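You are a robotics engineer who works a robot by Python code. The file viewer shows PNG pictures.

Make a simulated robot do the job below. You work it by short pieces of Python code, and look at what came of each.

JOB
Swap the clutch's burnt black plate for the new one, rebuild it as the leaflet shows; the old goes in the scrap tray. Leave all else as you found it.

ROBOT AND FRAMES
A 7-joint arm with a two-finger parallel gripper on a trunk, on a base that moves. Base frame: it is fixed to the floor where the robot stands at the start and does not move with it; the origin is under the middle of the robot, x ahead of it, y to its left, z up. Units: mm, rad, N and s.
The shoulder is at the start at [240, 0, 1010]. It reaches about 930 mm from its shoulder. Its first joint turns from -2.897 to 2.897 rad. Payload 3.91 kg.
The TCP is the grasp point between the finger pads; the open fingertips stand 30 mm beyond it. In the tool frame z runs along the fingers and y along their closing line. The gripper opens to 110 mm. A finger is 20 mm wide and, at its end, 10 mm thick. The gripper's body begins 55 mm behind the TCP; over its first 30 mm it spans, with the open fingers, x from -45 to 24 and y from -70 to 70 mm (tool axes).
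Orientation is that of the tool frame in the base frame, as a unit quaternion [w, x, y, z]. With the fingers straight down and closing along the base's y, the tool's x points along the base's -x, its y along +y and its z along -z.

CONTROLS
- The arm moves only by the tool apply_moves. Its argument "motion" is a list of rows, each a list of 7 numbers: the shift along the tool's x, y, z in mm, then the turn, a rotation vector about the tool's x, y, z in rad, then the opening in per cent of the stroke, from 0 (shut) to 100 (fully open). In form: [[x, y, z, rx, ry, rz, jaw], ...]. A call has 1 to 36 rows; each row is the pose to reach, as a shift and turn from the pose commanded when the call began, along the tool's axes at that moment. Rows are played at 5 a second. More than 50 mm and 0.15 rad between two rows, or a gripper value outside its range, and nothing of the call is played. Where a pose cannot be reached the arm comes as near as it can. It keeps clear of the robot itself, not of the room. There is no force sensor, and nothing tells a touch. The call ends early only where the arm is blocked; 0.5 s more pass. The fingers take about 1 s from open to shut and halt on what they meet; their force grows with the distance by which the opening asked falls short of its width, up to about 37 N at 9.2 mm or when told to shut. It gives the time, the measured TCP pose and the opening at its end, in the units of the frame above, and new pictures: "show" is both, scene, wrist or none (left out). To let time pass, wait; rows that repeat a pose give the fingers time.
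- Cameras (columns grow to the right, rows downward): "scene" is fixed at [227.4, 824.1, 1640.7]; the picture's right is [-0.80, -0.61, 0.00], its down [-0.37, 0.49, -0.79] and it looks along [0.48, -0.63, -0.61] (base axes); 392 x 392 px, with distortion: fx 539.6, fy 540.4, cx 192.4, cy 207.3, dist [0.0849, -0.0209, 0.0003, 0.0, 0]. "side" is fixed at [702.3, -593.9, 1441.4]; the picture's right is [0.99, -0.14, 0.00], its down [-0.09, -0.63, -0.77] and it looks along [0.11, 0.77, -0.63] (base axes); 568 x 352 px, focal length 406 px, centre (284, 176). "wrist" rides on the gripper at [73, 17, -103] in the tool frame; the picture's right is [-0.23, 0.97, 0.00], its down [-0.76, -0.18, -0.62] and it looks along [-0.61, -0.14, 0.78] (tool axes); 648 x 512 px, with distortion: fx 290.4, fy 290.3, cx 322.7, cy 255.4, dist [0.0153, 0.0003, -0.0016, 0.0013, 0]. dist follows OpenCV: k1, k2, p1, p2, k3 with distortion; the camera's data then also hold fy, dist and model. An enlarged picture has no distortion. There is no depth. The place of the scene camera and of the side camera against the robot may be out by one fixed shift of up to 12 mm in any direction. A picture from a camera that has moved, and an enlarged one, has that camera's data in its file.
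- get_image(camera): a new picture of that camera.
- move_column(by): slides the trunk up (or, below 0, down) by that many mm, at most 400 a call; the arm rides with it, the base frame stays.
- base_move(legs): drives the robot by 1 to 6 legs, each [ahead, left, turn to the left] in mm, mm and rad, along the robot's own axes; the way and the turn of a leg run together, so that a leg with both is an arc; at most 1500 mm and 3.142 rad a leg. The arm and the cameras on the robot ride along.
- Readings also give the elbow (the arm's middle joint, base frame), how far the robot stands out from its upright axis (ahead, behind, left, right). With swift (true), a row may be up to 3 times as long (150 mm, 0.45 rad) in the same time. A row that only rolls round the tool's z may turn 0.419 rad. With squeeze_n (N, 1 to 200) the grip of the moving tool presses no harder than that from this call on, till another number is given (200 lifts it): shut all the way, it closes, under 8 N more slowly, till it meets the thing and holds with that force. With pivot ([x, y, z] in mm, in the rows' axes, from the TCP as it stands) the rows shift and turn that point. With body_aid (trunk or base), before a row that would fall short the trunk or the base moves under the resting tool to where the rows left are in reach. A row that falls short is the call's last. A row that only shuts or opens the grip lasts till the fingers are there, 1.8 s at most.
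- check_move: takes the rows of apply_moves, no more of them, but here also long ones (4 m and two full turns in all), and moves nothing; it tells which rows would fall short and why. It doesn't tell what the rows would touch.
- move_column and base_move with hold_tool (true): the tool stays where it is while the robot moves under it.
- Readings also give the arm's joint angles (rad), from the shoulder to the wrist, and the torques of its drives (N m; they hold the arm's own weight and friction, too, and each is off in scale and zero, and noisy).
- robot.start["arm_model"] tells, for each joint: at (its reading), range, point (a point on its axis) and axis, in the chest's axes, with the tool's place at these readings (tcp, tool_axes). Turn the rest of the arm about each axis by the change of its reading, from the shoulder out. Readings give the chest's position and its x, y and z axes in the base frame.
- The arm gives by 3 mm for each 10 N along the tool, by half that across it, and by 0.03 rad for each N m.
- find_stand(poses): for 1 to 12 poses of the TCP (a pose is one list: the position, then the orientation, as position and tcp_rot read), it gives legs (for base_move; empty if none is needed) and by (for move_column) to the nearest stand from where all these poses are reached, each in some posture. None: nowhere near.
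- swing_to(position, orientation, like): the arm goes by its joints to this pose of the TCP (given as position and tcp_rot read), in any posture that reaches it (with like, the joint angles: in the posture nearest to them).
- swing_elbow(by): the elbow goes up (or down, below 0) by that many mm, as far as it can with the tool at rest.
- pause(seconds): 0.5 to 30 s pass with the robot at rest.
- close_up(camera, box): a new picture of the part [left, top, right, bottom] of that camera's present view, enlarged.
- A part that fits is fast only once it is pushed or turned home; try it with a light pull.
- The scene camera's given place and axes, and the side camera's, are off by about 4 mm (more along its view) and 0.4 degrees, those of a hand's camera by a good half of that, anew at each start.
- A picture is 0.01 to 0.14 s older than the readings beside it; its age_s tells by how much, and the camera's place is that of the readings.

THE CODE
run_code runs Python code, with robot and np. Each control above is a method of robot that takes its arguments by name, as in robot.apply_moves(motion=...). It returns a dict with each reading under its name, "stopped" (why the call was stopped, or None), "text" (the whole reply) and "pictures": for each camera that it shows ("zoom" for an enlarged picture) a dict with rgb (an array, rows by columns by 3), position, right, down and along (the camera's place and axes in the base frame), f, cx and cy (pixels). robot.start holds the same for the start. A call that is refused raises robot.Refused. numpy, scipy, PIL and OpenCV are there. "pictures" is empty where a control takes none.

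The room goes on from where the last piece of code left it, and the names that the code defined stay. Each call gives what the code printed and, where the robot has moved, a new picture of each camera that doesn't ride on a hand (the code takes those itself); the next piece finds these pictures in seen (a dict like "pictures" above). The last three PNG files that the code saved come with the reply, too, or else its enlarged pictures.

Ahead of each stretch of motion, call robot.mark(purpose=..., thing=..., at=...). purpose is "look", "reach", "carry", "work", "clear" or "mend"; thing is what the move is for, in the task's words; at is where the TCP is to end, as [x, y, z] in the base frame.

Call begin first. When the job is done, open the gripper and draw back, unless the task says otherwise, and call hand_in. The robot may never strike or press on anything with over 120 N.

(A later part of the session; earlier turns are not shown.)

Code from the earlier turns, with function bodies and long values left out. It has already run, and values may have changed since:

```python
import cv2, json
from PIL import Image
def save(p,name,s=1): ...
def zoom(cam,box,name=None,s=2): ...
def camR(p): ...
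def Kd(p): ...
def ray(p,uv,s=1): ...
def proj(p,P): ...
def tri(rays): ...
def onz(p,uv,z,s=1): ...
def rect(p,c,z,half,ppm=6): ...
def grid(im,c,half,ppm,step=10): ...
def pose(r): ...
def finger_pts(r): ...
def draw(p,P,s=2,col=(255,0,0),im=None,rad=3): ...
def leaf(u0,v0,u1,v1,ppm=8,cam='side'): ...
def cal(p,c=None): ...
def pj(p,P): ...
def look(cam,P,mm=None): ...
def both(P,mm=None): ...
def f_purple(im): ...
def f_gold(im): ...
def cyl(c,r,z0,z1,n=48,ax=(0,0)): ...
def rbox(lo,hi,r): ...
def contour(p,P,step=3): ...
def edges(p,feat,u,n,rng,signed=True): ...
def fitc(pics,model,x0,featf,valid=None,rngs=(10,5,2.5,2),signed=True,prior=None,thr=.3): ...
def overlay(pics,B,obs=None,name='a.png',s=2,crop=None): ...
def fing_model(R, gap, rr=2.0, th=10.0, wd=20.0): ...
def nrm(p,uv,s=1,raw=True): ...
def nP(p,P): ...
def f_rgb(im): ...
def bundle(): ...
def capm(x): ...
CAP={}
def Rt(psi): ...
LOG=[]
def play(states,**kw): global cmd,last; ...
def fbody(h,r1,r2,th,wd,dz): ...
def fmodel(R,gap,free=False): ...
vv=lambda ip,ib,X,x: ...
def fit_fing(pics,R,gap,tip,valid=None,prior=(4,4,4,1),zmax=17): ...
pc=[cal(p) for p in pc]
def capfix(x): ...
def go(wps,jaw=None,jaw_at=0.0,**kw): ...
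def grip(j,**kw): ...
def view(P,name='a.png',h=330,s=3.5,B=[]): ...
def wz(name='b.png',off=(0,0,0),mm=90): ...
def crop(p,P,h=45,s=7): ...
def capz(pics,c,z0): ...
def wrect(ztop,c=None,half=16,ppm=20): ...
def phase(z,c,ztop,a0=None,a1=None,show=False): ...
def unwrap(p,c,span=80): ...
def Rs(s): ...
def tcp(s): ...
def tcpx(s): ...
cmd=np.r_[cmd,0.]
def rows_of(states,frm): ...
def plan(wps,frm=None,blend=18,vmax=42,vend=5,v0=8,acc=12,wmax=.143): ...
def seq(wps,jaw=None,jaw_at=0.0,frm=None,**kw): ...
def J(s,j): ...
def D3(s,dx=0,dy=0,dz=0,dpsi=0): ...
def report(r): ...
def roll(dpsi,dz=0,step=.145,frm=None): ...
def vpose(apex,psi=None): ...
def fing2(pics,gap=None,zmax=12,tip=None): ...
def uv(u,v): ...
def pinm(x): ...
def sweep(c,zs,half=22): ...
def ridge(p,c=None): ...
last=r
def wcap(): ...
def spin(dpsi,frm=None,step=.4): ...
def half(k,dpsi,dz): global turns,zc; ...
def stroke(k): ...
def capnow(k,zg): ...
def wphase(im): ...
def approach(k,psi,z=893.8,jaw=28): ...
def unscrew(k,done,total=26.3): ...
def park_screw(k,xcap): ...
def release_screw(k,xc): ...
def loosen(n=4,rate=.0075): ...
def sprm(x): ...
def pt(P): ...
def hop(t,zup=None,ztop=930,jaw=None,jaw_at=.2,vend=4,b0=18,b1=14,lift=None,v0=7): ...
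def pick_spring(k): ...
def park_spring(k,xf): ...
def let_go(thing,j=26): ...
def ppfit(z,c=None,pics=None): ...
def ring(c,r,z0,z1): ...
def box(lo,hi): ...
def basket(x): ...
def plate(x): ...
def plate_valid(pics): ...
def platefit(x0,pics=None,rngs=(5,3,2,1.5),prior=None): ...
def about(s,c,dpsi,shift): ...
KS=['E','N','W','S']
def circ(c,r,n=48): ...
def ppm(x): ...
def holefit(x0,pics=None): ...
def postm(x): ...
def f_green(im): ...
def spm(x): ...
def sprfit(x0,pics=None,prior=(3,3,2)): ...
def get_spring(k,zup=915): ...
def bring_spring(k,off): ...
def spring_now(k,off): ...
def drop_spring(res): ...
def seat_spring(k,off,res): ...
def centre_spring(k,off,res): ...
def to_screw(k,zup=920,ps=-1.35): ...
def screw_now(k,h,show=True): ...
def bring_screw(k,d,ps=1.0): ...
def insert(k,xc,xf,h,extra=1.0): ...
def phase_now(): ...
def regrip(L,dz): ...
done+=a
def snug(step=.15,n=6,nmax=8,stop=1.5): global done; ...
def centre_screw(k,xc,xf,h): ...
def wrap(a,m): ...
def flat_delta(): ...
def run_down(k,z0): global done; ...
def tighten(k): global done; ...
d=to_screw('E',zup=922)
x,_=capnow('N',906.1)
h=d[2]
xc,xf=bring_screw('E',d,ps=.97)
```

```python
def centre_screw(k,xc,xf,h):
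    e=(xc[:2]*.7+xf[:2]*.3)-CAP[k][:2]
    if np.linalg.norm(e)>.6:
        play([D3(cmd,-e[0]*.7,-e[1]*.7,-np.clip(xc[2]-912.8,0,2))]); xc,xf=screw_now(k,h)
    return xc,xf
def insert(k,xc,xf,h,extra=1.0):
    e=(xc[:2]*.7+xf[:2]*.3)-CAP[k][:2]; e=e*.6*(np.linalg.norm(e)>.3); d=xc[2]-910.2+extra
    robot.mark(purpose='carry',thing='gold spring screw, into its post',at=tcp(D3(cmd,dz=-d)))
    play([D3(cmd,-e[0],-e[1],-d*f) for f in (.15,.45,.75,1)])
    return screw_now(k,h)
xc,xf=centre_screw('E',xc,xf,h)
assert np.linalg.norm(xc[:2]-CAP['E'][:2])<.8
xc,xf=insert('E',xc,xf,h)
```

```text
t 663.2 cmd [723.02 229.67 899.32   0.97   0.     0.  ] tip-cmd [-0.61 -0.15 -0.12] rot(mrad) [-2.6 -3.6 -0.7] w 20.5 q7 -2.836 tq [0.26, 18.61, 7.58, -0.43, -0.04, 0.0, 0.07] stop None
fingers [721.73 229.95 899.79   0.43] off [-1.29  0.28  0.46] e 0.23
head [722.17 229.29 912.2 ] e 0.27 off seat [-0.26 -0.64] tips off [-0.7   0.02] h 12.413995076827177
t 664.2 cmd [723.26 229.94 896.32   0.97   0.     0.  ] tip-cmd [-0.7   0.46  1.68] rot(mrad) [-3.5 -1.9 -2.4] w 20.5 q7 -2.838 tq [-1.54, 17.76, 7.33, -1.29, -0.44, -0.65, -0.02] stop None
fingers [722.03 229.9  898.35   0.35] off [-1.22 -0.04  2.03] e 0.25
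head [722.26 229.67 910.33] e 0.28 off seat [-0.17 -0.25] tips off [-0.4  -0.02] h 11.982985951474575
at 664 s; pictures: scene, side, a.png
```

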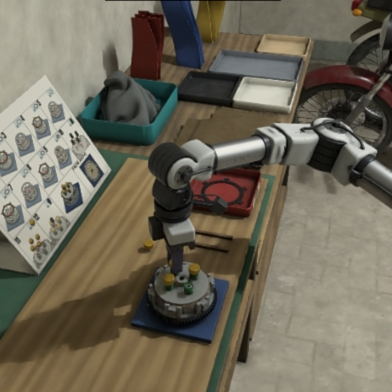

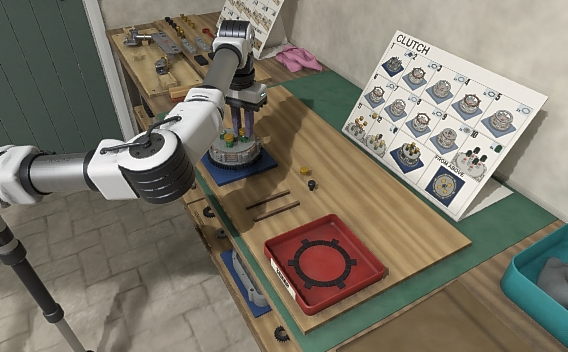

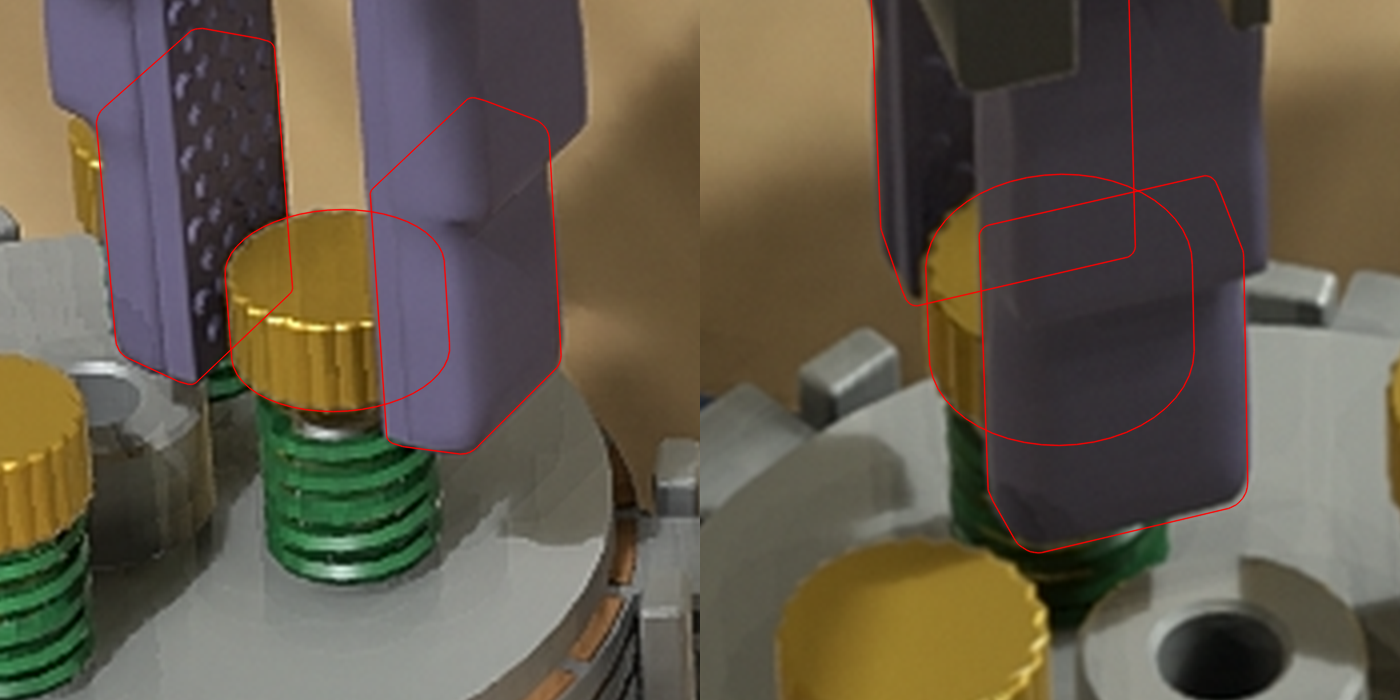

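```python
def regrip(L,dz,xy=None):
    b=D3(J(cmd,27),dz=dz)
    if xy is not None: b[:2]=xy
    st=[b]+spin(L,b); play(st+[J(st[-1],0)])
def run_down(k,z0):
    global done
    robot.mark(purpose='work',thing='screw in the gold spring screw',at=tcp(D3(cmd,dz=-3)))
    a=5.68; play(spin(-a)); done=a
    for i in range(4):
        x,_=capnow(k,z0-done/6.283); print('  head',x,'expected %.2f'%(z0-done/6.283))
        assert abs(x[2]-(z0-done/6.283))<.35
        fd=flat_delta(); L=5.6 if i<2 else 5.15+(5.236+fd-5.15)%(np.pi/6)
        if i==3: L=5.236+fd
        regrip(L,0 if i==0 else -.87,CAP[k][:2]+[.1,.05])
        a=L if i<3 else 24.3-done
        play(spin(-a)); done+=a
    x,_=capnow(k,z0-done/6.283); print('  head',x,'expected %.2f'%(z0-done/6.283)); flat_delta()
run_down('E',xc[2])
```

```text
t 667.8 cmd [723.26 229.94 896.32  -4.71   0.     0.  ] tip-cmd [-2.66 -0.44  0.48] rot(mrad) [0.  0.  0.4] w 20.5 q7 2.777 tq [-0.57, 17.91, 6.52, -2.19, -0.22, -0.65, 0.05] stop None
  head [722.43 229.92 909.42] expected 909.43
  phase -5.1 amp 2.1 w 20.5 -> -13.4 deg
t 672.5 cmd [722.53 229.98 896.32   0.89   0.     0.  ] tip-cmd [ 0.2   0.69 -2.32] rot(mrad) [-4.6 -4.4  5.1] w 20.3 q7 -2.758 tq [-1.43, 18.56, 7.52, 0.3, 0.57, -0.15, 0.07] stop None
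t 675.9 cmd [722.53 229.98 896.32  -4.71   0.     0.  ] tip-cmd [ 0.21  1.27 -2.02] rot(mrad) [ 1.4 -1.4  0.4] w 20.2 q7 2.784 tq [-0.98, 20.19, 9.13, -2.88, 0.19, -0.35, 0.1] stop None
  head [722.44 229.92 908.56] expected 908.54
  phase -0.2 amp 2.2 w 20.2 -> -3.3 deg
t 680.5 cmd [722.53 229.98 895.45   0.89   0.     0.  ] tip-cmd [ 0.32  1.25 -1.05] rot(mrad) [ 0.9 -1.8 -1.2] w 20.2 q7 -2.754 tq [-1.03, 18.56, 7.58, 0.28, 0.36, -0.13, 0.07] stop None
t 683.9 cmd [722.53 229.98 895.45  -4.71   0.     0.  ] tip-cmd [-1.23  0.62 -1.55] rot(mrad) [ 0.  -0.  -5.2] w 20.3 q7 2.787 tq [-0.65, 18.77, 7.93, -1.18, 0.58, 0.02, 0.06] stop None
  head [722.44 229.92 907.65] expected 907.65
  phase 5.9 amp 2.5 w 20.3 -> -9.4 deg
t 688.7 cmd [722.53 229.98 894.58   0.88   0.     0.  ] tip-cmd [-1.16  0.68 -0.28] rot(mrad) [ 1.8  0.9 -2.3] w 20.6 q7 -2.751 tq [-0.86, 18.16, 7.44, 0.08, 0.4, -0.1, 0.08] stop None
t 692.3 cmd [722.53 229.98 894.58  -4.71   0.     0.  ] tip-cmd [-1.23  0.72 -1.18] rot(mrad) [ 0. -0. -8.] w 20.4 q7 2.789 tq [-2.26, 19.14, 8.37, -2.14, 0.51, -0.3, 0.1] stop None
  head [722.43 229.92 906.77] expected 906.76
  phase -3.0 amp 2.3 w 20.4 -> 14.5 deg
t 697.0 cmd [722.53 229.98 893.71   0.78   0.     0.  ] tip-cmd [-0.05  1.33 -0.11] rot(mrad) [ 3.4 -2.9  0.2] w 20.0 q7 -2.648 tq [-1.14, 18.86, 7.5, -0.03, 0.19, -0.04, 0.09] stop None
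t 698.6 cmd [722.53 229.98 893.71  -1.05   0.     0.  ] tip-cmd [ 0.17 -1.74 -0.91] rot(mrad) [-2.  -3.5 -1.5] w 20.0 q7 -0.831 tq [-1.39, 18.97, 7.97, 0.09, 0.33, -0.54, 0.13] stop None
  head [722.43 229.92 906.55] expected 906.47
  phase -4.1 amp 2.0 w 20.0 -> 0.6 deg
at 699 s; pictures: scene, side, 1032_zoom.png, 1033_zoom.png, 1034_zoom.png
```

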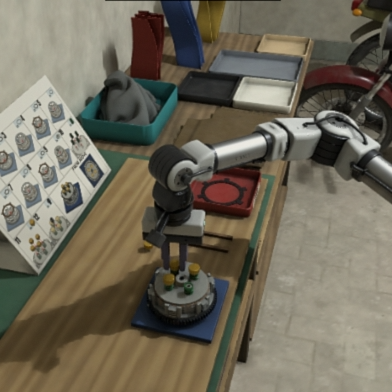

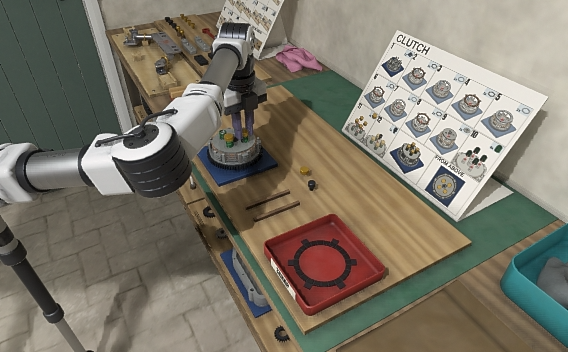

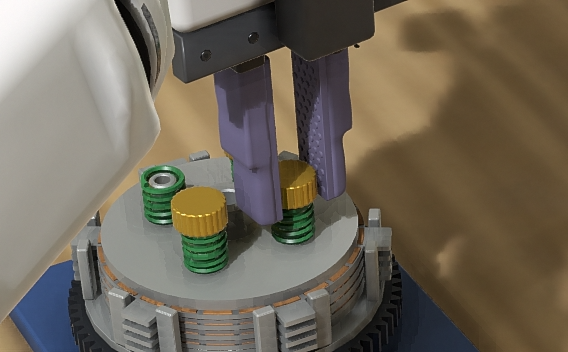

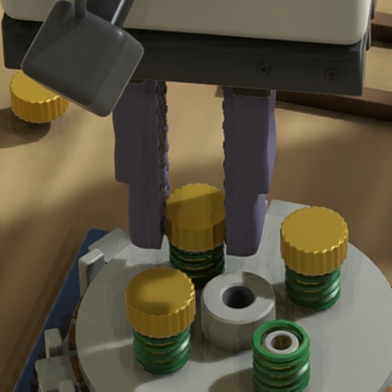

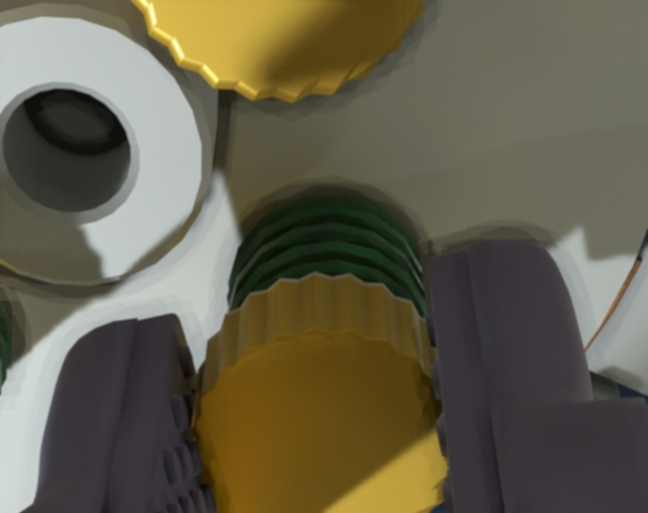

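```python
def tighten(k):
    global done
    robot.mark(purpose='work',thing='tighten the gold spring screw',at=tcp(cmd))
    ph=wphase(wcap())[0]
    st=np.cumsum(np.linspace(.065,.025,32)); play([D3(cmd,dpsi=-s) for s in st])
    p2=wphase(wcap()); slip=-((p2[0]-ph+12)%15-12); done+=st[-1]-np.radians(slip); print('  done %.2f slip %.1f'%(done,slip))
    nmax=int((2.87-last['joint angles'][6])/.16)
    if last['gripper_width']<20.3 and slip<6: snug(step=.16,n=7,nmax=min(nmax,11),stop=4)
    x,_=capnow(k,906.25); print('head',x)
tighten('E')
```

```text
t 705.3 cmd [722.53 229.98 893.71  -2.49   0.     0.  ] tip-cmd [-1.35  0.39 -1.31] rot(mrad) [-4.4  0.6  2.2] w 20.0 q7 0.586 tq [-2.03, 18.42, 7.93, -1.94, 0.06, -0.95, 0.06] stop None
  done 25.73 slip 0.4
t 707.2 cmd [722.53 229.98 893.71  -2.65   0.     0.  ] tip-cmd [-1.42  0.48 -1.41] rot(mrad) [-4.9  2.9 -3. ] w 20.0 q7 0.745 tq [-1.01, 19.04, 7.85, -2.49, -0.4, -0.75, 0.06] stop None
  done 25.90 slip -0.2 amp 1.8 j7 0.06
t 709.2 cmd [722.53 229.98 893.71  -2.81   0.     0.  ] tip-cmd [-1.48  0.66 -1.41] rot(mrad) [-2.3  1.6 -0.3] w 20.0 q7 0.902 tq [-0.02, 18.9, 8.05, -2.41, -0.1, 0.01, 0.06] stop None
  done 26.05 slip 0.3 amp 1.8 j7 0.06
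t 711.0 cmd [722.53 229.98 893.71  -2.97   0.     0.  ] tip-cmd [-1.38  0.7  -1.41] rot(mrad) [-4.2  1.6  2.4] w 20.0 q7 1.052 tq [-0.09, 21.21, 9.42, -2.91, -0.31, -0.22, 0.17] stop None
  done 26.21 slip 0.1 amp 1.8 j7 0.17
t 712.8 cmd [722.53 229.98 893.71  -3.13   0.     0.  ] tip-cmd [-1.43  0.86 -1.41] rot(mrad) [-2.  -0.   0.1] w 20.0 q7 1.213 tq [0.12, 20.59, 9.61, -2.85, -0.25, -0.17, 0.13] stop None
  done 26.37 slip 0.1 amp 1.9 j7 0.13
t 714.3 cmd [722.53 229.98 893.71  -3.29   0.     0.  ] tip-cmd [-1.39  1.03 -1.41] rot(mrad) [0.1 2.  8. ] w 20.0 q7 1.361 tq [-0.12, 20.52, 8.97, -3.59, -0.14, -0.13, 0.12] stop None
  done 26.53 slip 0.2 amp 1.9 j7 0.12
t 716.0 cmd [722.53 229.98 893.71  -3.45   0.     0.  ] tip-cmd [-0.91  1.15 -1.21] rot(mrad) [0.9 5.9 5. ] w 20.0 q7 1.515 tq [0.94, 20.24, 8.11, -4.12, -0.41, 0.3, 0.18] stop None
  done 26.68 slip 0.0 amp 1.8 j7 0.18
t 717.7 cmd [722.53 229.98 893.71  -3.61   0.     0.  ] tip-cmd [-0.77  1.19 -1.21] rot(mrad) [-1.   4.4  1.8] w 20.0 q7 1.693 tq [0.09, 19.93, 9.59, -3.79, -0.33, -0.14, 0.21] stop None
  done 26.84 slip 0.5 amp 2.0 j7 0.21
t 719.4 cmd [722.53 229.98 893.71  -3.77   0.     0.  ] tip-cmd [-0.65  1.17 -1.11] rot(mrad) [-1.9  0.6  6.5] w 20.2 q7 1.847 tq [1.83, 20.3, 8.0, -2.85, -0.3, 0.69, 0.25] stop None
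  done 26.98 slip 1.1 amp 1.9 j7 0.25
t 721.0 cmd [722.53 229.98 893.71  -3.93   0.     0.  ] tip-cmd [-0.57  1.3  -1.11] rot(mrad) [2.6 1.1 9. ] w 20.2 q7 1.997 tq [2.11, 20.09, 8.1, -3.22, -0.28, 0.56, 0.3] stop None
  done 27.13 slip 0.4 amp 1.9 j7 0.30
t 722.8 cmd [722.53 229.98 893.71  -4.09   0.     0.  ] tip-cmd [-0.35  1.35 -1.11] rot(mrad) [ 0.9 -2.7  3.4] w 20.2 q7 2.159 tq [0.26, 19.89, 8.91, -4.03, -0.14, 0.1, 0.33] stop None
  done 27.28 slip 0.6 amp 2.2 j7 0.33
t 724.5 cmd [722.53 229.98 893.71  -4.25   0.     0.  ] tip-cmd [-0.33  1.42 -1.11] rot(mrad) [ 0.   0.  10.2] w 20.2 q7 2.328 tq [0.42, 20.25, 8.4, -3.11, -0.34, -0.1, 0.43] stop None
  done 27.43 slip 0.4 amp 2.1 j7 0.43
head [722.44 229.92 906.09]
at 725 s; pictures: scene, side, a.png
```

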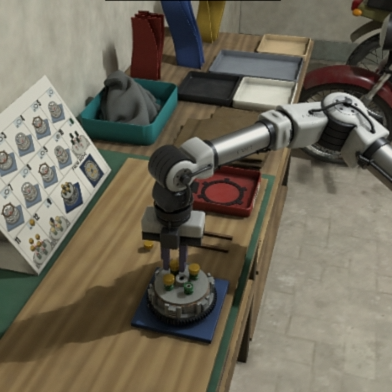

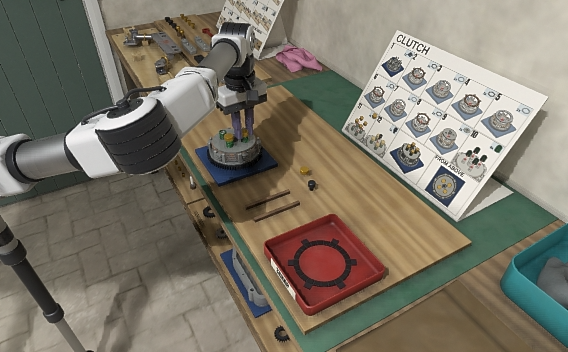

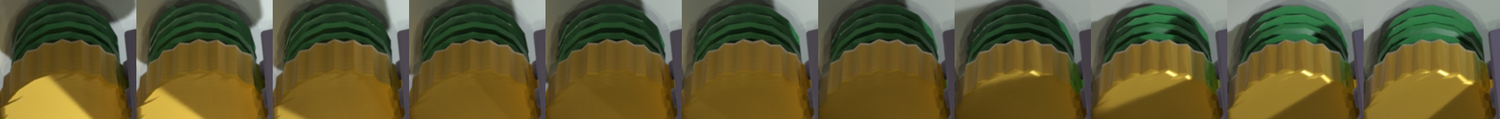

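```python
snug(step=.13,n=6,nmax=4,stop=4)
x,_=capnow('E',906.1); print('head',x)
```

```text
t 726.0 cmd [722.53 229.98 893.71  -4.38   0.     0.  ] tip-cmd [-0.3   1.47 -1.11] rot(mrad) [ 1.6 -1.2 14.3] w 20.2 q7 2.452 tq [1.17, 20.34, 7.98, -3.68, -0.37, 0.21, 0.43] stop None
  done 27.56 slip 0.2 amp 2.1 j7 0.43
t 727.4 cmd [722.53 229.98 893.71  -4.51   0.     0.  ] tip-cmd [-0.09  0.59 -0.31] rot(mrad) [-1.3 -1.6 11.5] w 20.3 q7 2.578 tq [1.18, 19.65, 8.83, -3.73, -0.14, -0.11, 0.42] stop None
  done 27.67 slip 1.2 amp 2.1 j7 0.42
t 728.9 cmd [722.53 229.98 893.71  -4.64   0.     0.  ] tip-cmd [ 0.07  0.26 -0.31] rot(mrad) [ 4.5 -6.9  6.8] w 20.2 q7 2.709 tq [1.07, 20.08, 8.34, -2.66, 0.3, 0.45, 0.4] stop None
  done 27.76 slip 2.4 amp 2.2 j7 0.40
t 730.3 cmd [722.53 229.98 893.71  -4.77   0.     0.  ] tip-cmd [ 0.02 -0.42 -1.11] rot(mrad) [-1.4  1.5  2.4] w 20.5 q7 2.836 tq [-0.23, 20.61, 8.69, -3.51, 0.06, -0.08, 0.24] stop None
  done 27.76 slip 6.9 amp 2.1 j7 0.24
head [722.43 229.92 905.97]
at 730 s; pictures: scene, side, a.png
```

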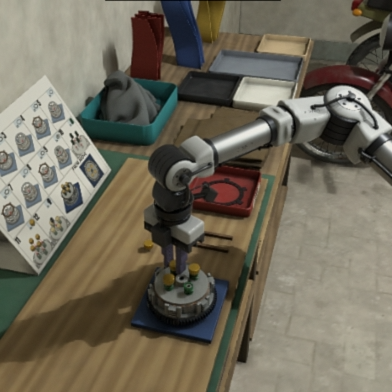

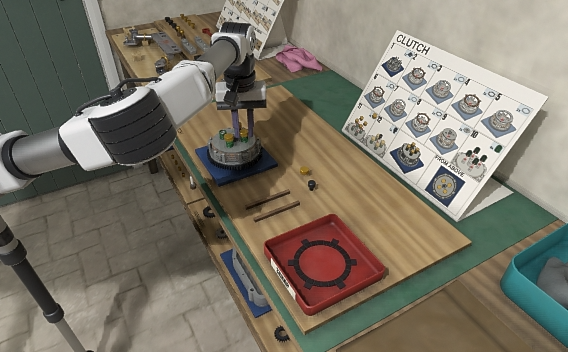

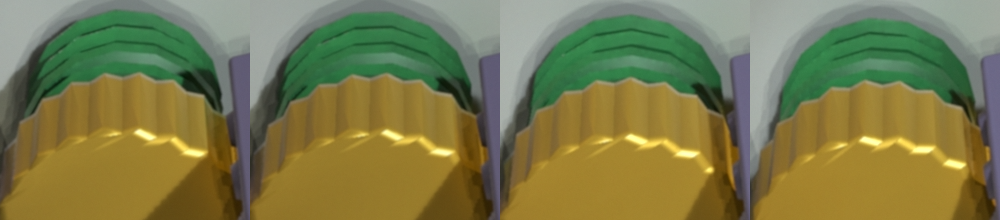

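```python
let_go('gold spring screw',28)
d=to_screw('W',zup=922)
for k in 'SNE':
    x,_=capnow(k,906.1); pp=both(CAP[k]); x2,obs,e=capz(pp,CAP[k],906.1); print(k,x,x2,round(e,2),'orig',CAP[k])
x,pics,B=ppfit(876.8); overlay(pics,B,None,'a.png',1.6)
```

```text
t 731.6 cmd [722.53 229.98 893.71  -4.77  28.     0.  ] tip-cmd [ 0.17 -0.38 -0.71] rot(mrad) [ 0.  -0.  -1.9] w 28.6 q7 2.84 tq [-0.61, 17.8, 7.23, -2.01, -0.04, -0.01, 0.08] stop None
stands [859.03 155.57 834.1 ] 0.38173081812969917
t 738.0 cmd [858.82 155.61 821.2   -1.35  28.     0.  ] tip-cmd [-0.7  -0.91 -0.2 ] rot(mrad) [-0.3  2.8 -7. ] w 28.6 q7 -0.951 tq [0.45, 22.2, 6.56, 0.28, -0.03, -0.09, 0.12] stop None
fingers [857.98 156.66 821.72   0.35] off [-0.84  1.06  0.52] e 0.20
head [858.92 155.49 834.15] 0.24868874669517366 from tips [ 0.94 -1.17 12.43]
S [685.77 215.36 906.12] [685.58 215.69 906.55] 0.29 orig [685.58 215.36 906.35]
N [708.2  266.41 905.75] [708.26 266.4  905.71] 0.27 orig [708.19 266.41 906.17]
E [722.44 229.93 906.12] [722.33 230.23 906.45] 0.3 orig [722.43 229.93 906.32]
plate [697.15 241.24 876.08   0.28   0.41] e 0.23
at 738 s; pictures: scene, side, b.png, a.png
```

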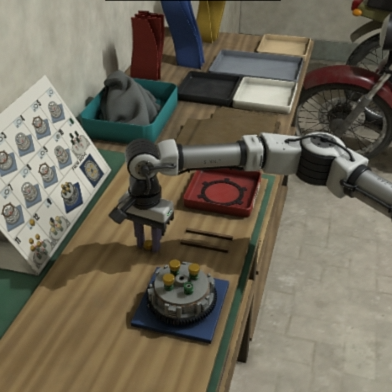

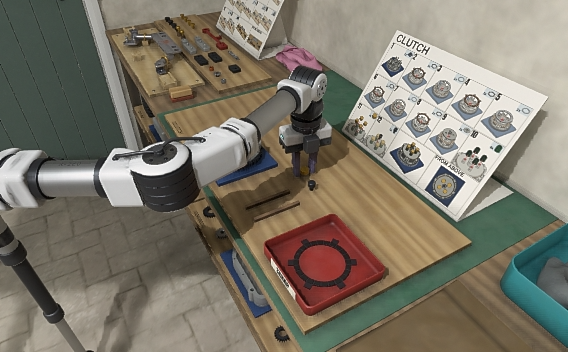

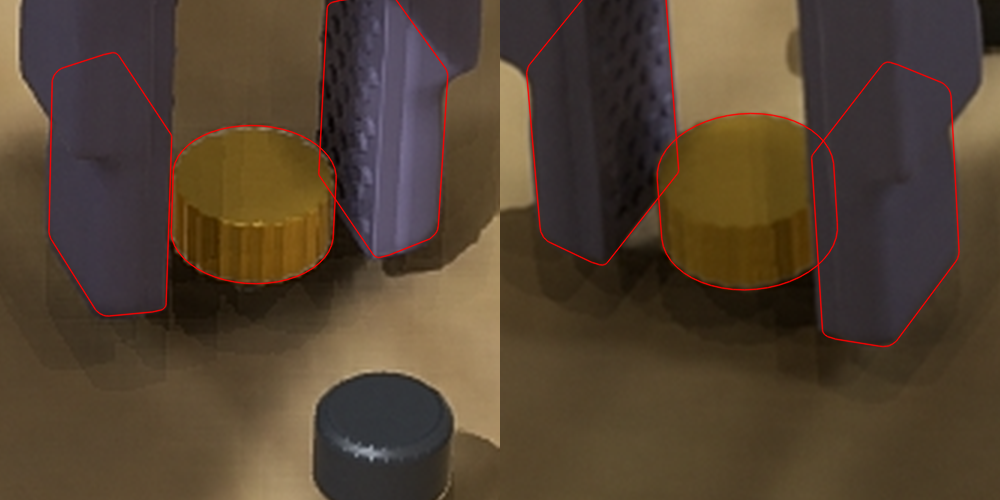

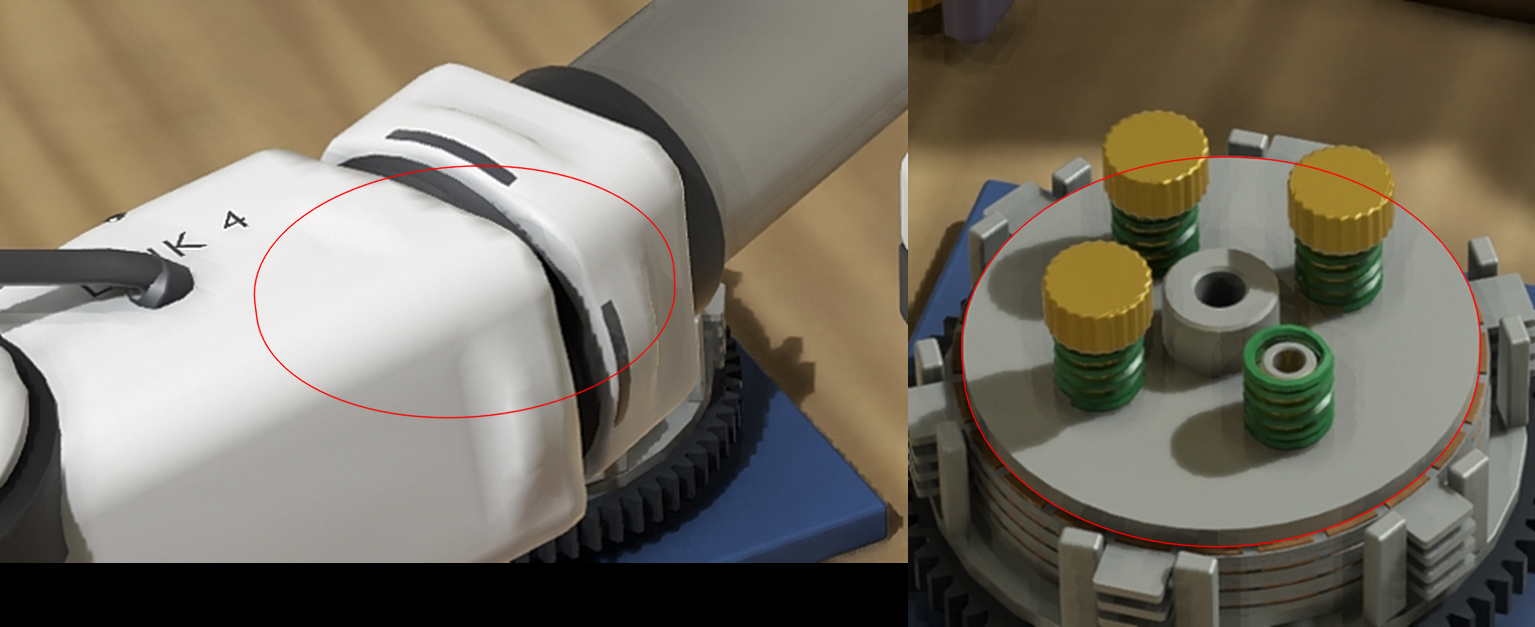

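```python
play([D3(cmd,.7,-.9,.3)])
pp=both(cmd[:3]); xf,obs,B=fing2(pp); d=np.array([858.92,155.49,834.15])-xf[:3]; print(d)
assert np.linalg.norm(d[:2])<1.2
h=d[2]; xc,xf=bring_screw('W',d,ps=1.1)
x,pics,B=ppfit(876.8); overlay(pics,B,None,'b.png',1.6)
for k in 'SNE': print(k,capnow(k,906.1)[0])
```

```text
t 738.3 cmd [859.52 154.71 821.5   -1.35  28.     0.  ] tip-cmd [-1.44  0.04 -0.5 ] rot(mrad) [-1.9  4.1 -5.4] w 28.6 q7 -0.951 tq [-0.46, 22.32, 7.15, -0.32, 0.07, 0.03, 0.04] stop None
fingers [857.72 156.5  821.79   0.33] off [-1.8   1.79  0.29] e 0.19
[ 1.2  -1.01 12.36]
Traceback (most recent call last):
  File "code136", line 3, in <module>
    assert np.linalg.norm(d[:2])<1.2
           ^^^^^^^^^^^^^^^^^^^^^^^^^
AssertionError
at 738 s; pictures: scene, side, 1099_zoom.png, 1100_zoom.png
```

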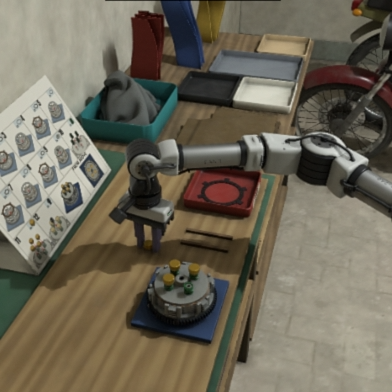

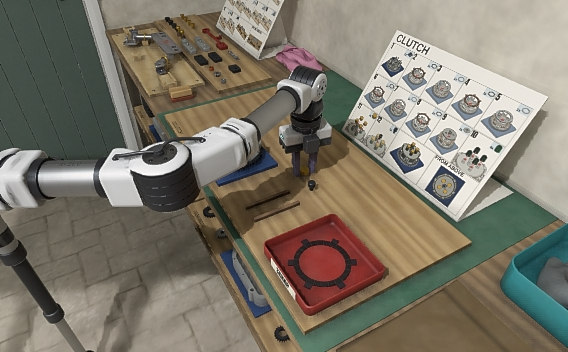

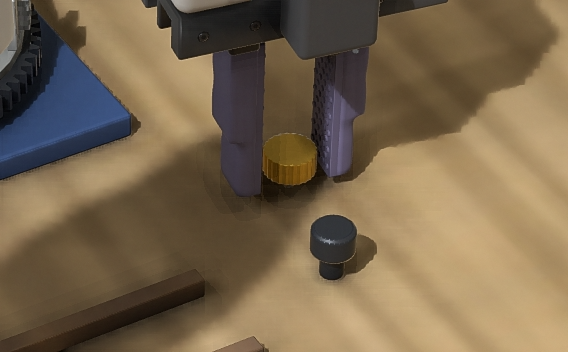

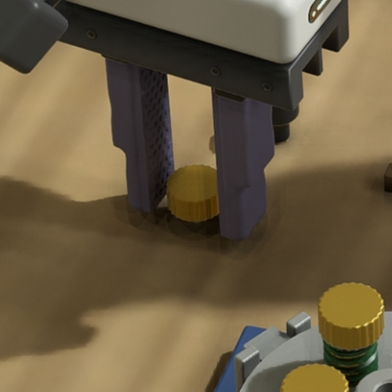

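```python
play([D3(cmd,.7,-.6,0)])
pp=both(cmd[:3]); xf,obs,B=fing2(pp); d=np.array([858.92,155.49,834.15])-xf[:3]; print(d)
assert np.linalg.norm(d[:2])<1.6
h=d[2]; xc,xf=bring_screw('W',d,ps=1.1)
x,pics,B=ppfit(876.8); overlay(pics,B,None,'b.png',1.6)
for k in 'SNE': print(k,capnow(k,906.1)[0])
```

```text
t 738.9 cmd [860.22 154.11 821.5   -1.35  28.     0.  ] tip-cmd [-2.04  0.74 -1.2 ] rot(mrad) [-1.9  4.1 -5.4] w 28.6 q7 -0.955 tq [-0.38, 22.05, 6.79, -0.23, -0.01, 0.04, -0.02] stop None
fingers [858.5  155.44 821.57   0.35] off [-1.72  1.34  0.07] e 0.23
[ 0.42  0.05 12.58]
t 739.4 cmd [860.22 154.11 821.5   -1.35   0.     0.  ] tip-cmd [-2.    0.78 -1.3 ] rot(mrad) [-0.3  2.8  1.8] w 20.6 q7 -0.963 tq [-0.03, 22.37, 6.66, -0.24, -0.01, -0.04, 0.03] stop None
t 744.5 cmd [671.17 252.08 900.12   1.1    0.     0.  ] tip-cmd [-0.1   0.07 -1.12] rot(mrad) [ 1.7  1.  -4.4] w 20.6 q7 -2.81 tq [0.13, 17.46, 7.65, -0.52, -0.08, -0.05, 0.14] stop None
fingers [670.81 252.91 900.72   0.23] off [-0.36  0.83  0.59] e 0.24
head [670.75 252.4  913.32] e 0.25 off seat [-0.62  0.42] tips off [-0.56  0.93] h 12.600472984054022
plate [697.06 241.24 876.15   0.07   0.41] e 0.24
S [685.58 215.36 906.17]
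N [708.08 266.41 905.86]
E [722.43 229.92 905.94]
at 745 s; pictures: scene, side, a.png, b.png
```

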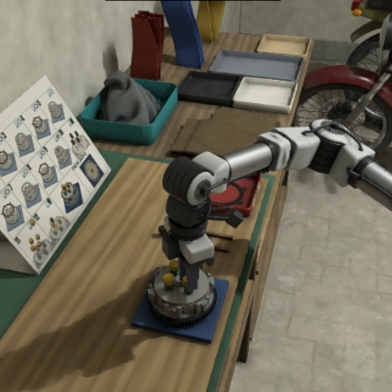

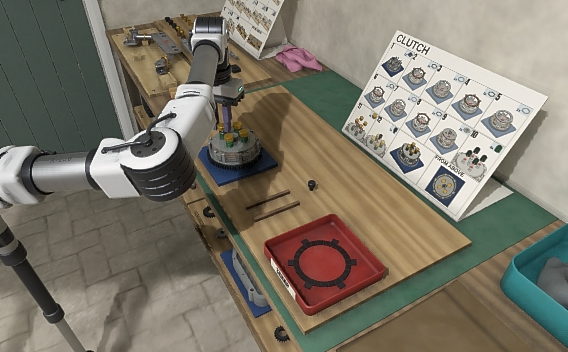

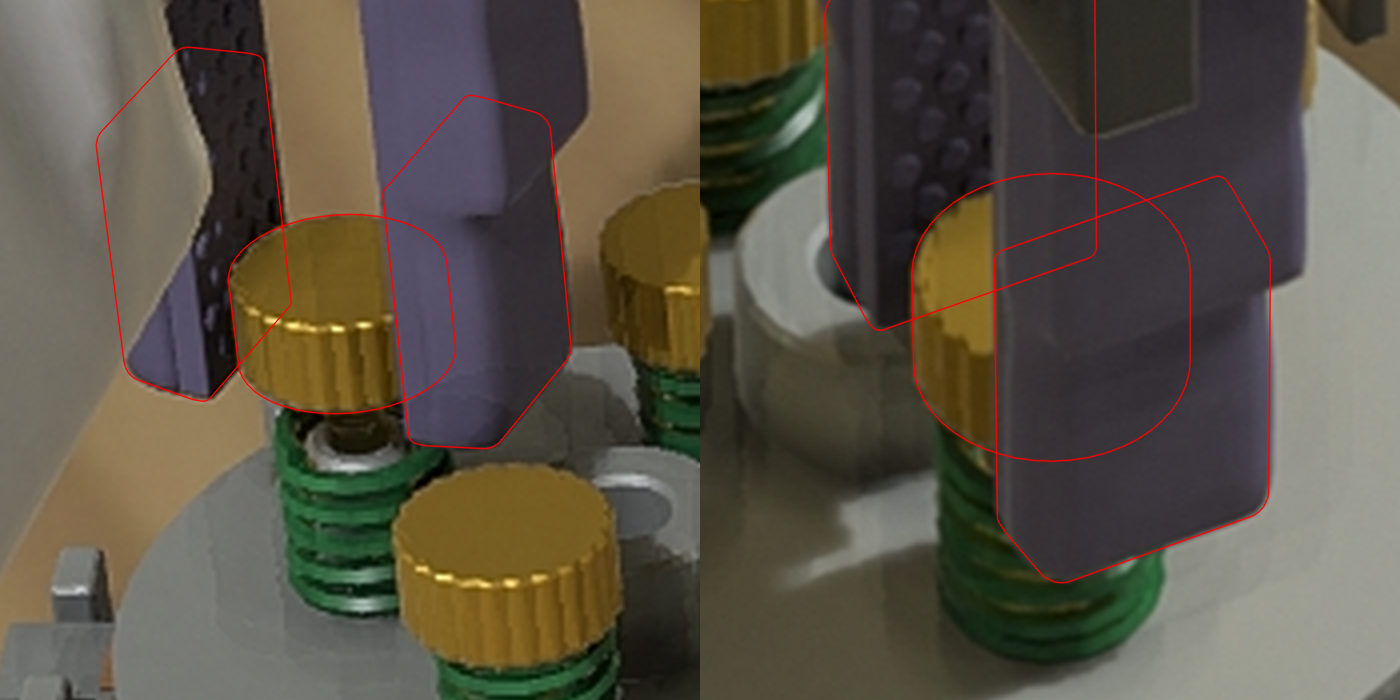

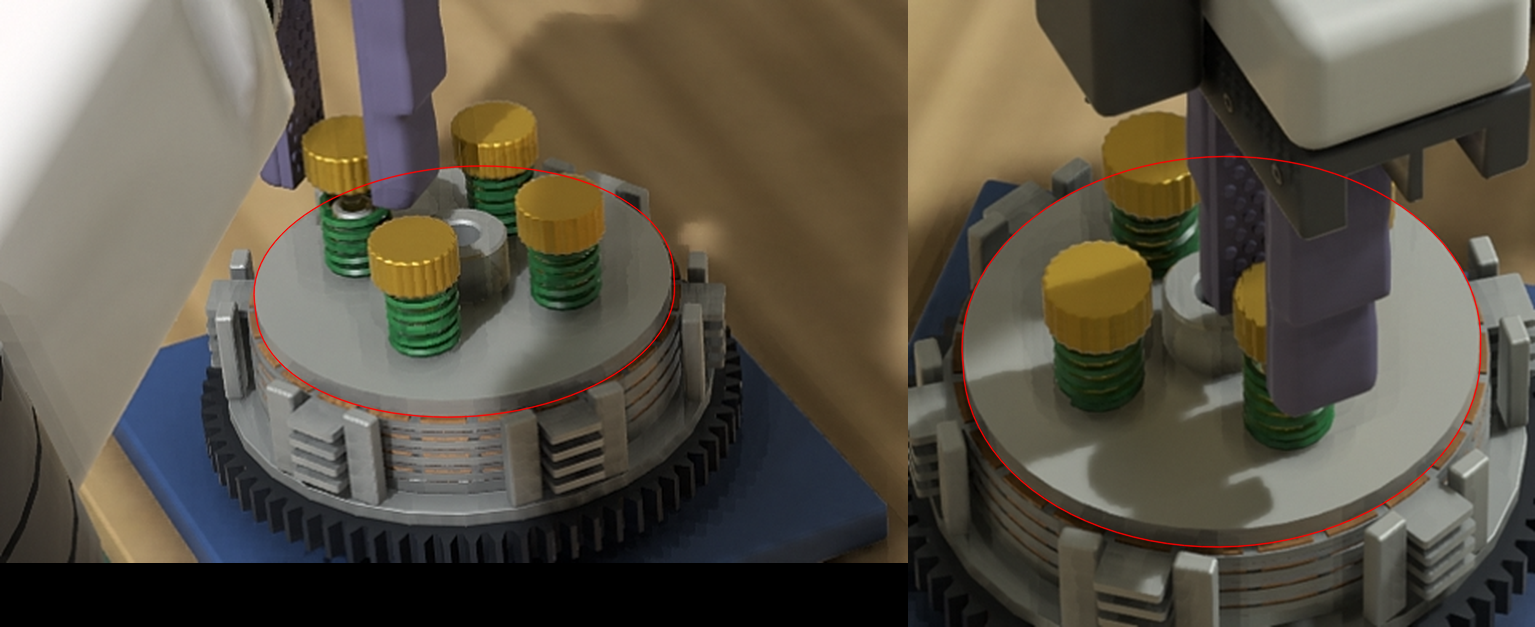

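```python
found=[]
def scan(o,name,dep=0):
    if isinstance(o,dict) and 'rgb' in o and 'position' in o:
        found.append((name,o)); return
    if dep>3: return
    if isinstance(o,dict):
        for k,v in list(o.items())[:50]: scan(v,name+'[%r]'%(k,),dep+1)
    elif isinstance(o,(list,tuple)) and len(o)<60:
        for i,v in enumerate(o): scan(v,name+'[%d]'%i,dep+1)
for k,v in list(globals().items()):
    if k not in('found','LOG','__builtins__'): scan(v,k)
ths=[];names=[]
for n,p in found:
    if p.get('cam') in('side','scene') and p['f']>1200:
        u=pj(p,np.array([[696.9,240.9,877.]]))[0]; H,W=p['rgb'].shape[:2]
        if 0<u[0]<W and 0<u[1]<H:
            im=np.array(Image.fromarray(p['rgb']).resize((200,160))); cv2.putText(im,n,(2,14),0,.5,(255,255,0),1); ths.append(im); names.append(n)
print(names)
while len(ths)%8: ths.append(ths[0]*0)
save(np.vstack([np.hstack(ths[i:i+8]) for i in range(0,len(ths),8)]),'a.png')
```

```text
['p', 'pc[0]', 'pc[1]', 'pics[0]', 'pics[1]', 'pq[0]', 'pq[1]', 'pA[0]', 'pA[1]', 'pn[0]', 'pn[1]', 'pB[0]', 'pB[1]', 'p1', 's1[0]', 's1[1]', 'p2[0]', 'ppost[0]', 'ppost[1]', '_[0]', '_[1]', 'pb[0]', 'pb[1]', 'pclutch[0]', 'pclutch[1]', 'pk[0]', 'pk[1]', 'pkeep[0]', 'pkeep[1]']
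at 745 s; pictures: a.png
```

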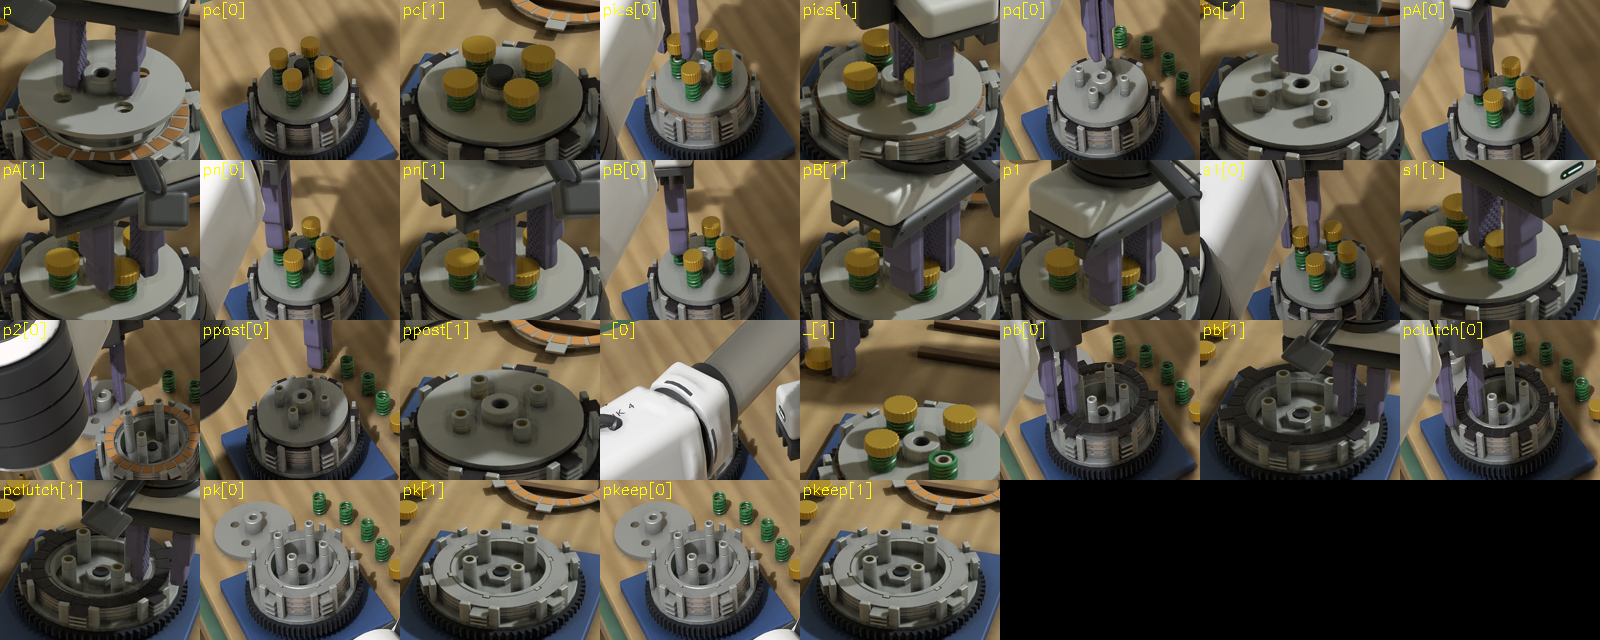

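```python
for n in ['pc','pA','ppost']:
    P_=[cal(dict(p)) if False else p for p in globals()[n]]
    print(n); ppfit(876.6,pics=P_)
for k in KS: print(k,capz(pc,CAP[k],906.2)[0])
print(pc[0]['position'],pics[0]['position'],pc[1]['position'],pics[1]['position'])
print(pc[0]['along'],pics[0]['along'])
```

```text
pc
plate [696.95 241.02 876.42  -0.07  -0.32] e 0.22
pA
plate [697.01 240.98 876.52  -0.21  -0.27] e 0.24
ppost
plate [696.87 240.74 876.86   0.04  -0.1 ] e 0.24
E [722.44 229.93 906.31]
N [708.19 266.41 906.17]
W [671.37 251.98 906.16]
S [685.58 215.35 906.35]
[ 702.05 -595.46 1438.68] [ 702.05 -595.46 1438.68] [ 229.98  821.11 1640.93] [ 229.98  821.11 1640.93]
[ 0.11  0.77 -0.63] [ 0.11  0.77 -0.63]
at 745 s; pictures: none, as the robot has not moved
```

```python
xc,xf=centre_screw('W',xc,xf,h)
assert np.linalg.norm(xc[:2]-CAP['W'][:2])<.8
xc,xf=insert('W',xc,xf,h)
print([(i,round(float(c[3]),2),r['joint torques'][6],r['gripper_width']) for i,(c,r) in enumerate(LOG[:69])])
```

```text
t 744.8 cmd [671.59 251.68 899.61   1.1    0.     0.  ] tip-cmd [-0.52  0.47 -0.51] rot(mrad) [ 1.7  1.  -4.4] w 20.6 q7 -2.81 tq [-0.39, 18.15, 7.7, -1.02, 0.03, 0.09, 0.02] stop None
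fingers [671.07 252.5  900.38   0.13] off [-0.52  0.83  0.77] e 0.19
head [670.93 252.12 912.82] e 0.30 off seat [-0.44  0.14] tips off [-0.3   0.53] h 12.439522040753445
t 745.7 cmd [671.83 251.52 895.99   1.1    0.     0.  ] tip-cmd [-0.21  1.96  0.91] rot(mrad) [ 2.8 -0.7 -1.7] w 20.2 q7 -2.812 tq [1.43, 17.02, 6.43, -1.16, -0.32, 0.41, 0.02] stop None
fingers [671.08 252.81 897.87  -0.15] off [-0.75  1.29  1.88] e 0.17
head [671.17 252.03 910.04] e 0.24 off seat [-0.2   0.06] tips off [-0.28  0.83] h 12.170254851355594
[(0, -3.55, 0.07, 38.2), (1, -3.55, 0.04, 20.2), (2, -1.98, -0.03, 20.1), (3, -1.98, -0.03, 20.1), (4, -0.29, -0.32, 20.2), (5, -0.41, 0.0, 20.1), (6, -0.41, -0.03, 20.1), (7, -0.41, 0.07, 20.1), (8, -0.41, 0.03, 20.1), (9, -0.41, 0.11, 20.2), (10, -0.02, -0.09, 20.5), (11, -0.41, 0.32, 20.3), (12, 0.38, 0.07, 23.8), (13, 0.38, 0.08, 16.1), (14, 0.38, 0.01, 16.0), (15, 0.38, 0.03, 16.1), (16, 0.38, -0.08, 16.1), (17, 0.38, 0.01, 28.2), (18, -0.41, -0.02, 20.1), (19, -0.41, 0.06, 20.1), (20, -0.41, -0.01, 20.1), (21, -0.02, -0.14, 20.4), (22, -0.41, 0.07, 20.4), (23, -0.41, -0.03, 20.4), (24, -0.41, 0.08, 20.4), (25, -0.41, 0.15, 20.4), (26, -0.33, -0.28, 20.0), (27, -0.25, -0.29, 20.1), (28, -0.17, -0.31, 20.3), (29, -0.09, -0.2, 20.5), (30, -0.41, 0.07, 20.1), (31, -0.21, -0.37, 20.2), (32, -0.01, -0.2, 20.3), (33, 0.19, -0.08, 20.0), (34, 0.39, -0.32, 19.9), (35, 0.59, -0.17, 19.9), (36, 0.71, -0.1, 19.9), (37, 1.1, -0.11, 19.9), (38, 1.1, 0.05, 19.9), (39, -4.5, 0.05, 20.3), (40, -1.7, 0.09, 20.3), (41, 1.1, 0.06, 20.3), (42, -4.5, 0.04, 20.2), (43, -1.7, 0.04, 20.2), (44, 1.1, 0.02, 20.2), (45, 1.1, 0.1, 20.2), (46, -4.5, 0.06, 20.3), (47, -3.1, 0.06, 20.3), (48, -1.7, 0.08, 20.4), (49, -0.3, 0.01, 20.4), (50, 1.1, 0.08, 20.3), (51, -4.5, 0.08, 20.5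), (52, -3.1, 0.03, 20.5), (53, -1.7, 0.02, 20.5), (54, -0.3, 0.04, 20.5), (55, 1.1, 0.05, 20.5), (56, -4.5, 0.06, 20.2), (57, -3.1, 0.01, 20.2), (58, -1.7, 0.06, 20.2), (59, -1.5, 0.02, 20.2), (60, -1.5, 0.08, 20.2), (61, -1.5, 0.06, 27.2), (62, -4.4, 0.04, 20.5), (63, -4.25, -0.08, 20.5), (64, -4.1, -0.1, 20.2), (65, -3.95, -0.36, 20.2), (66, -3.81, -0.29, 20.3), (67, -3.62, -0.21, 20.3), (68, -3.43, -0.16, 20.3)]
at 746 s; pictures: scene, side, a.png
```

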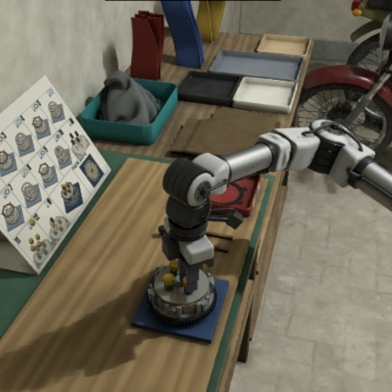

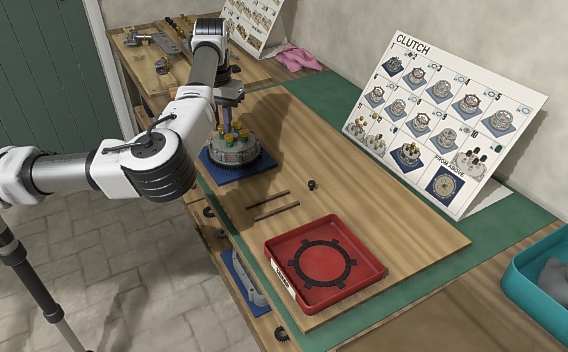

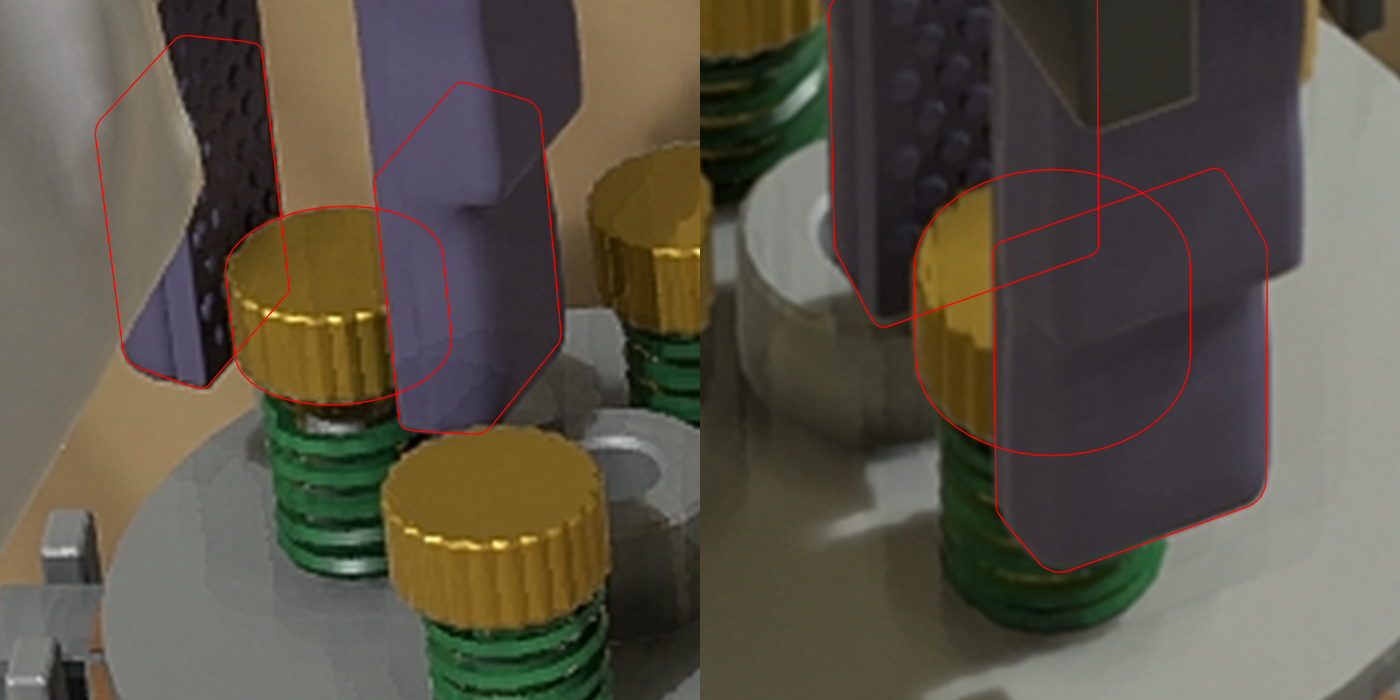

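```python
run_down('W',xc[2]+.05)
```

```text
t 749.4 cmd [671.83 251.52 895.99  -4.58   0.     0.  ] tip-cmd [-0.18  1.    0.51] rot(mrad) [ 4.1  1.7 -9.2] w 20.1 q7 2.805 tq [1.23, 16.78, 5.47, -2.77, -0.52, 0.26, 0.06] stop None
  head [671.37 251.98 909.18] expected 909.19
  phase 0.7 amp 2.3 w 20.1 -> -4.2 deg
t 754.1 cmd [671.47 252.03 895.99   1.02   0.     0.  ] tip-cmd [0.13 0.07 0.31] rot(mrad) [ 0.   0.  -0.6] w 20.1 q7 -2.73 tq [0.29, 17.61, 7.47, -1.04, -0.21, 0.09, -0.02] stop None
t 757.5 cmd [671.47 252.03 895.99  -4.58   0.     0.  ] tip-cmd [-0.64 -0.55 -0.89] rot(mrad) [ 2.4  5.8 -6.4] w 20.1 q7 2.801 tq [0.01, 16.84, 7.11, -2.81, -0.02, 0.03, 0.01] stop None
  head [671.37 251.98 908.32] expected 908.30
  phase 7.2 amp 2.1 w 20.1 -> 4.3 deg
t 762.3 cmd [671.47 252.03 895.12   1.02   0.     0.  ] tip-cmd [-1.11  0.93 -0.82] rot(mrad) [-1.5 -5.4 -5. ] w 20.4 q7 -2.724 tq [0.01, 17.63, 7.71, -0.98, -0.02, -0.01, 0.07] stop None
t 766.2 cmd [671.47 252.03 895.12  -4.58   0.     0.  ] tip-cmd [-0.48  0.38 -1.52] rot(mrad) [ 0.2 -2.8 -5.1] w 20.4 q7 2.798 tq [0.26, 18.77, 9.33, -3.56, -0.13, -0.04, 0.02] stop None
  head [671.37 251.98 907.44] expected 907.40
  phase -1.7 amp 2.2 w 20.4 -> 13.2 deg
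t 770.8 cmd [671.47 252.03 894.25   0.89   0.     0.  ] tip-cmd [-0.57  0.01 -0.55] rot(mrad) [ 4.5 -0.1 -5.9] w 19.8 q7 -2.595 tq [0.6, 17.57, 7.9, -1.1, -0.18, 0.25, 0.09] stop None
t 774.2 cmd [671.47 252.03 894.25  -4.58   0.     0.  ] tip-cmd [ 0.29  0.51 -0.15] rot(mrad) [ 1.3  1.5 -6.4] w 19.8 q7 2.812 tq [1.38, 18.17, 7.4, -3.17, -0.43, 0.32, 0.01] stop None
  head [671.37 251.98 906.49] expected 906.53
  phase -4.3 amp 2.2 w 19.8 -> 0.8 deg
t 778.7 cmd [671.47 252.03 893.38   0.67   0.     0.  ] tip-cmd [0.81 0.43 0.72] rot(mrad) [ 1.9  0.7 -4.2] w 19.8 q7 -2.389 tq [0.03, 17.52, 7.55, -0.8, 0.01, 0.15, 0.1] stop None
t 780.3 cmd [671.47 252.03 893.38  -1.28   0.     0.  ] tip-cmd [-0.43 -0.58  0.82] rot(mrad) [ 1.6 -1.2 -6. ] w 19.8 q7 -0.468 tq [-0.54, 18.32, 8.1, -2.96, -0.45, -0.79, 0.13] stop None
  head [671.37 251.98 906.3 ] expected 906.22
  phase -3.8 amp 2.2 w 19.8 -> 0.3 deg
at 780 s; pictures: scene, side, 1146_zoom.png, 1147_zoom.png, 1148_zoom.png
```

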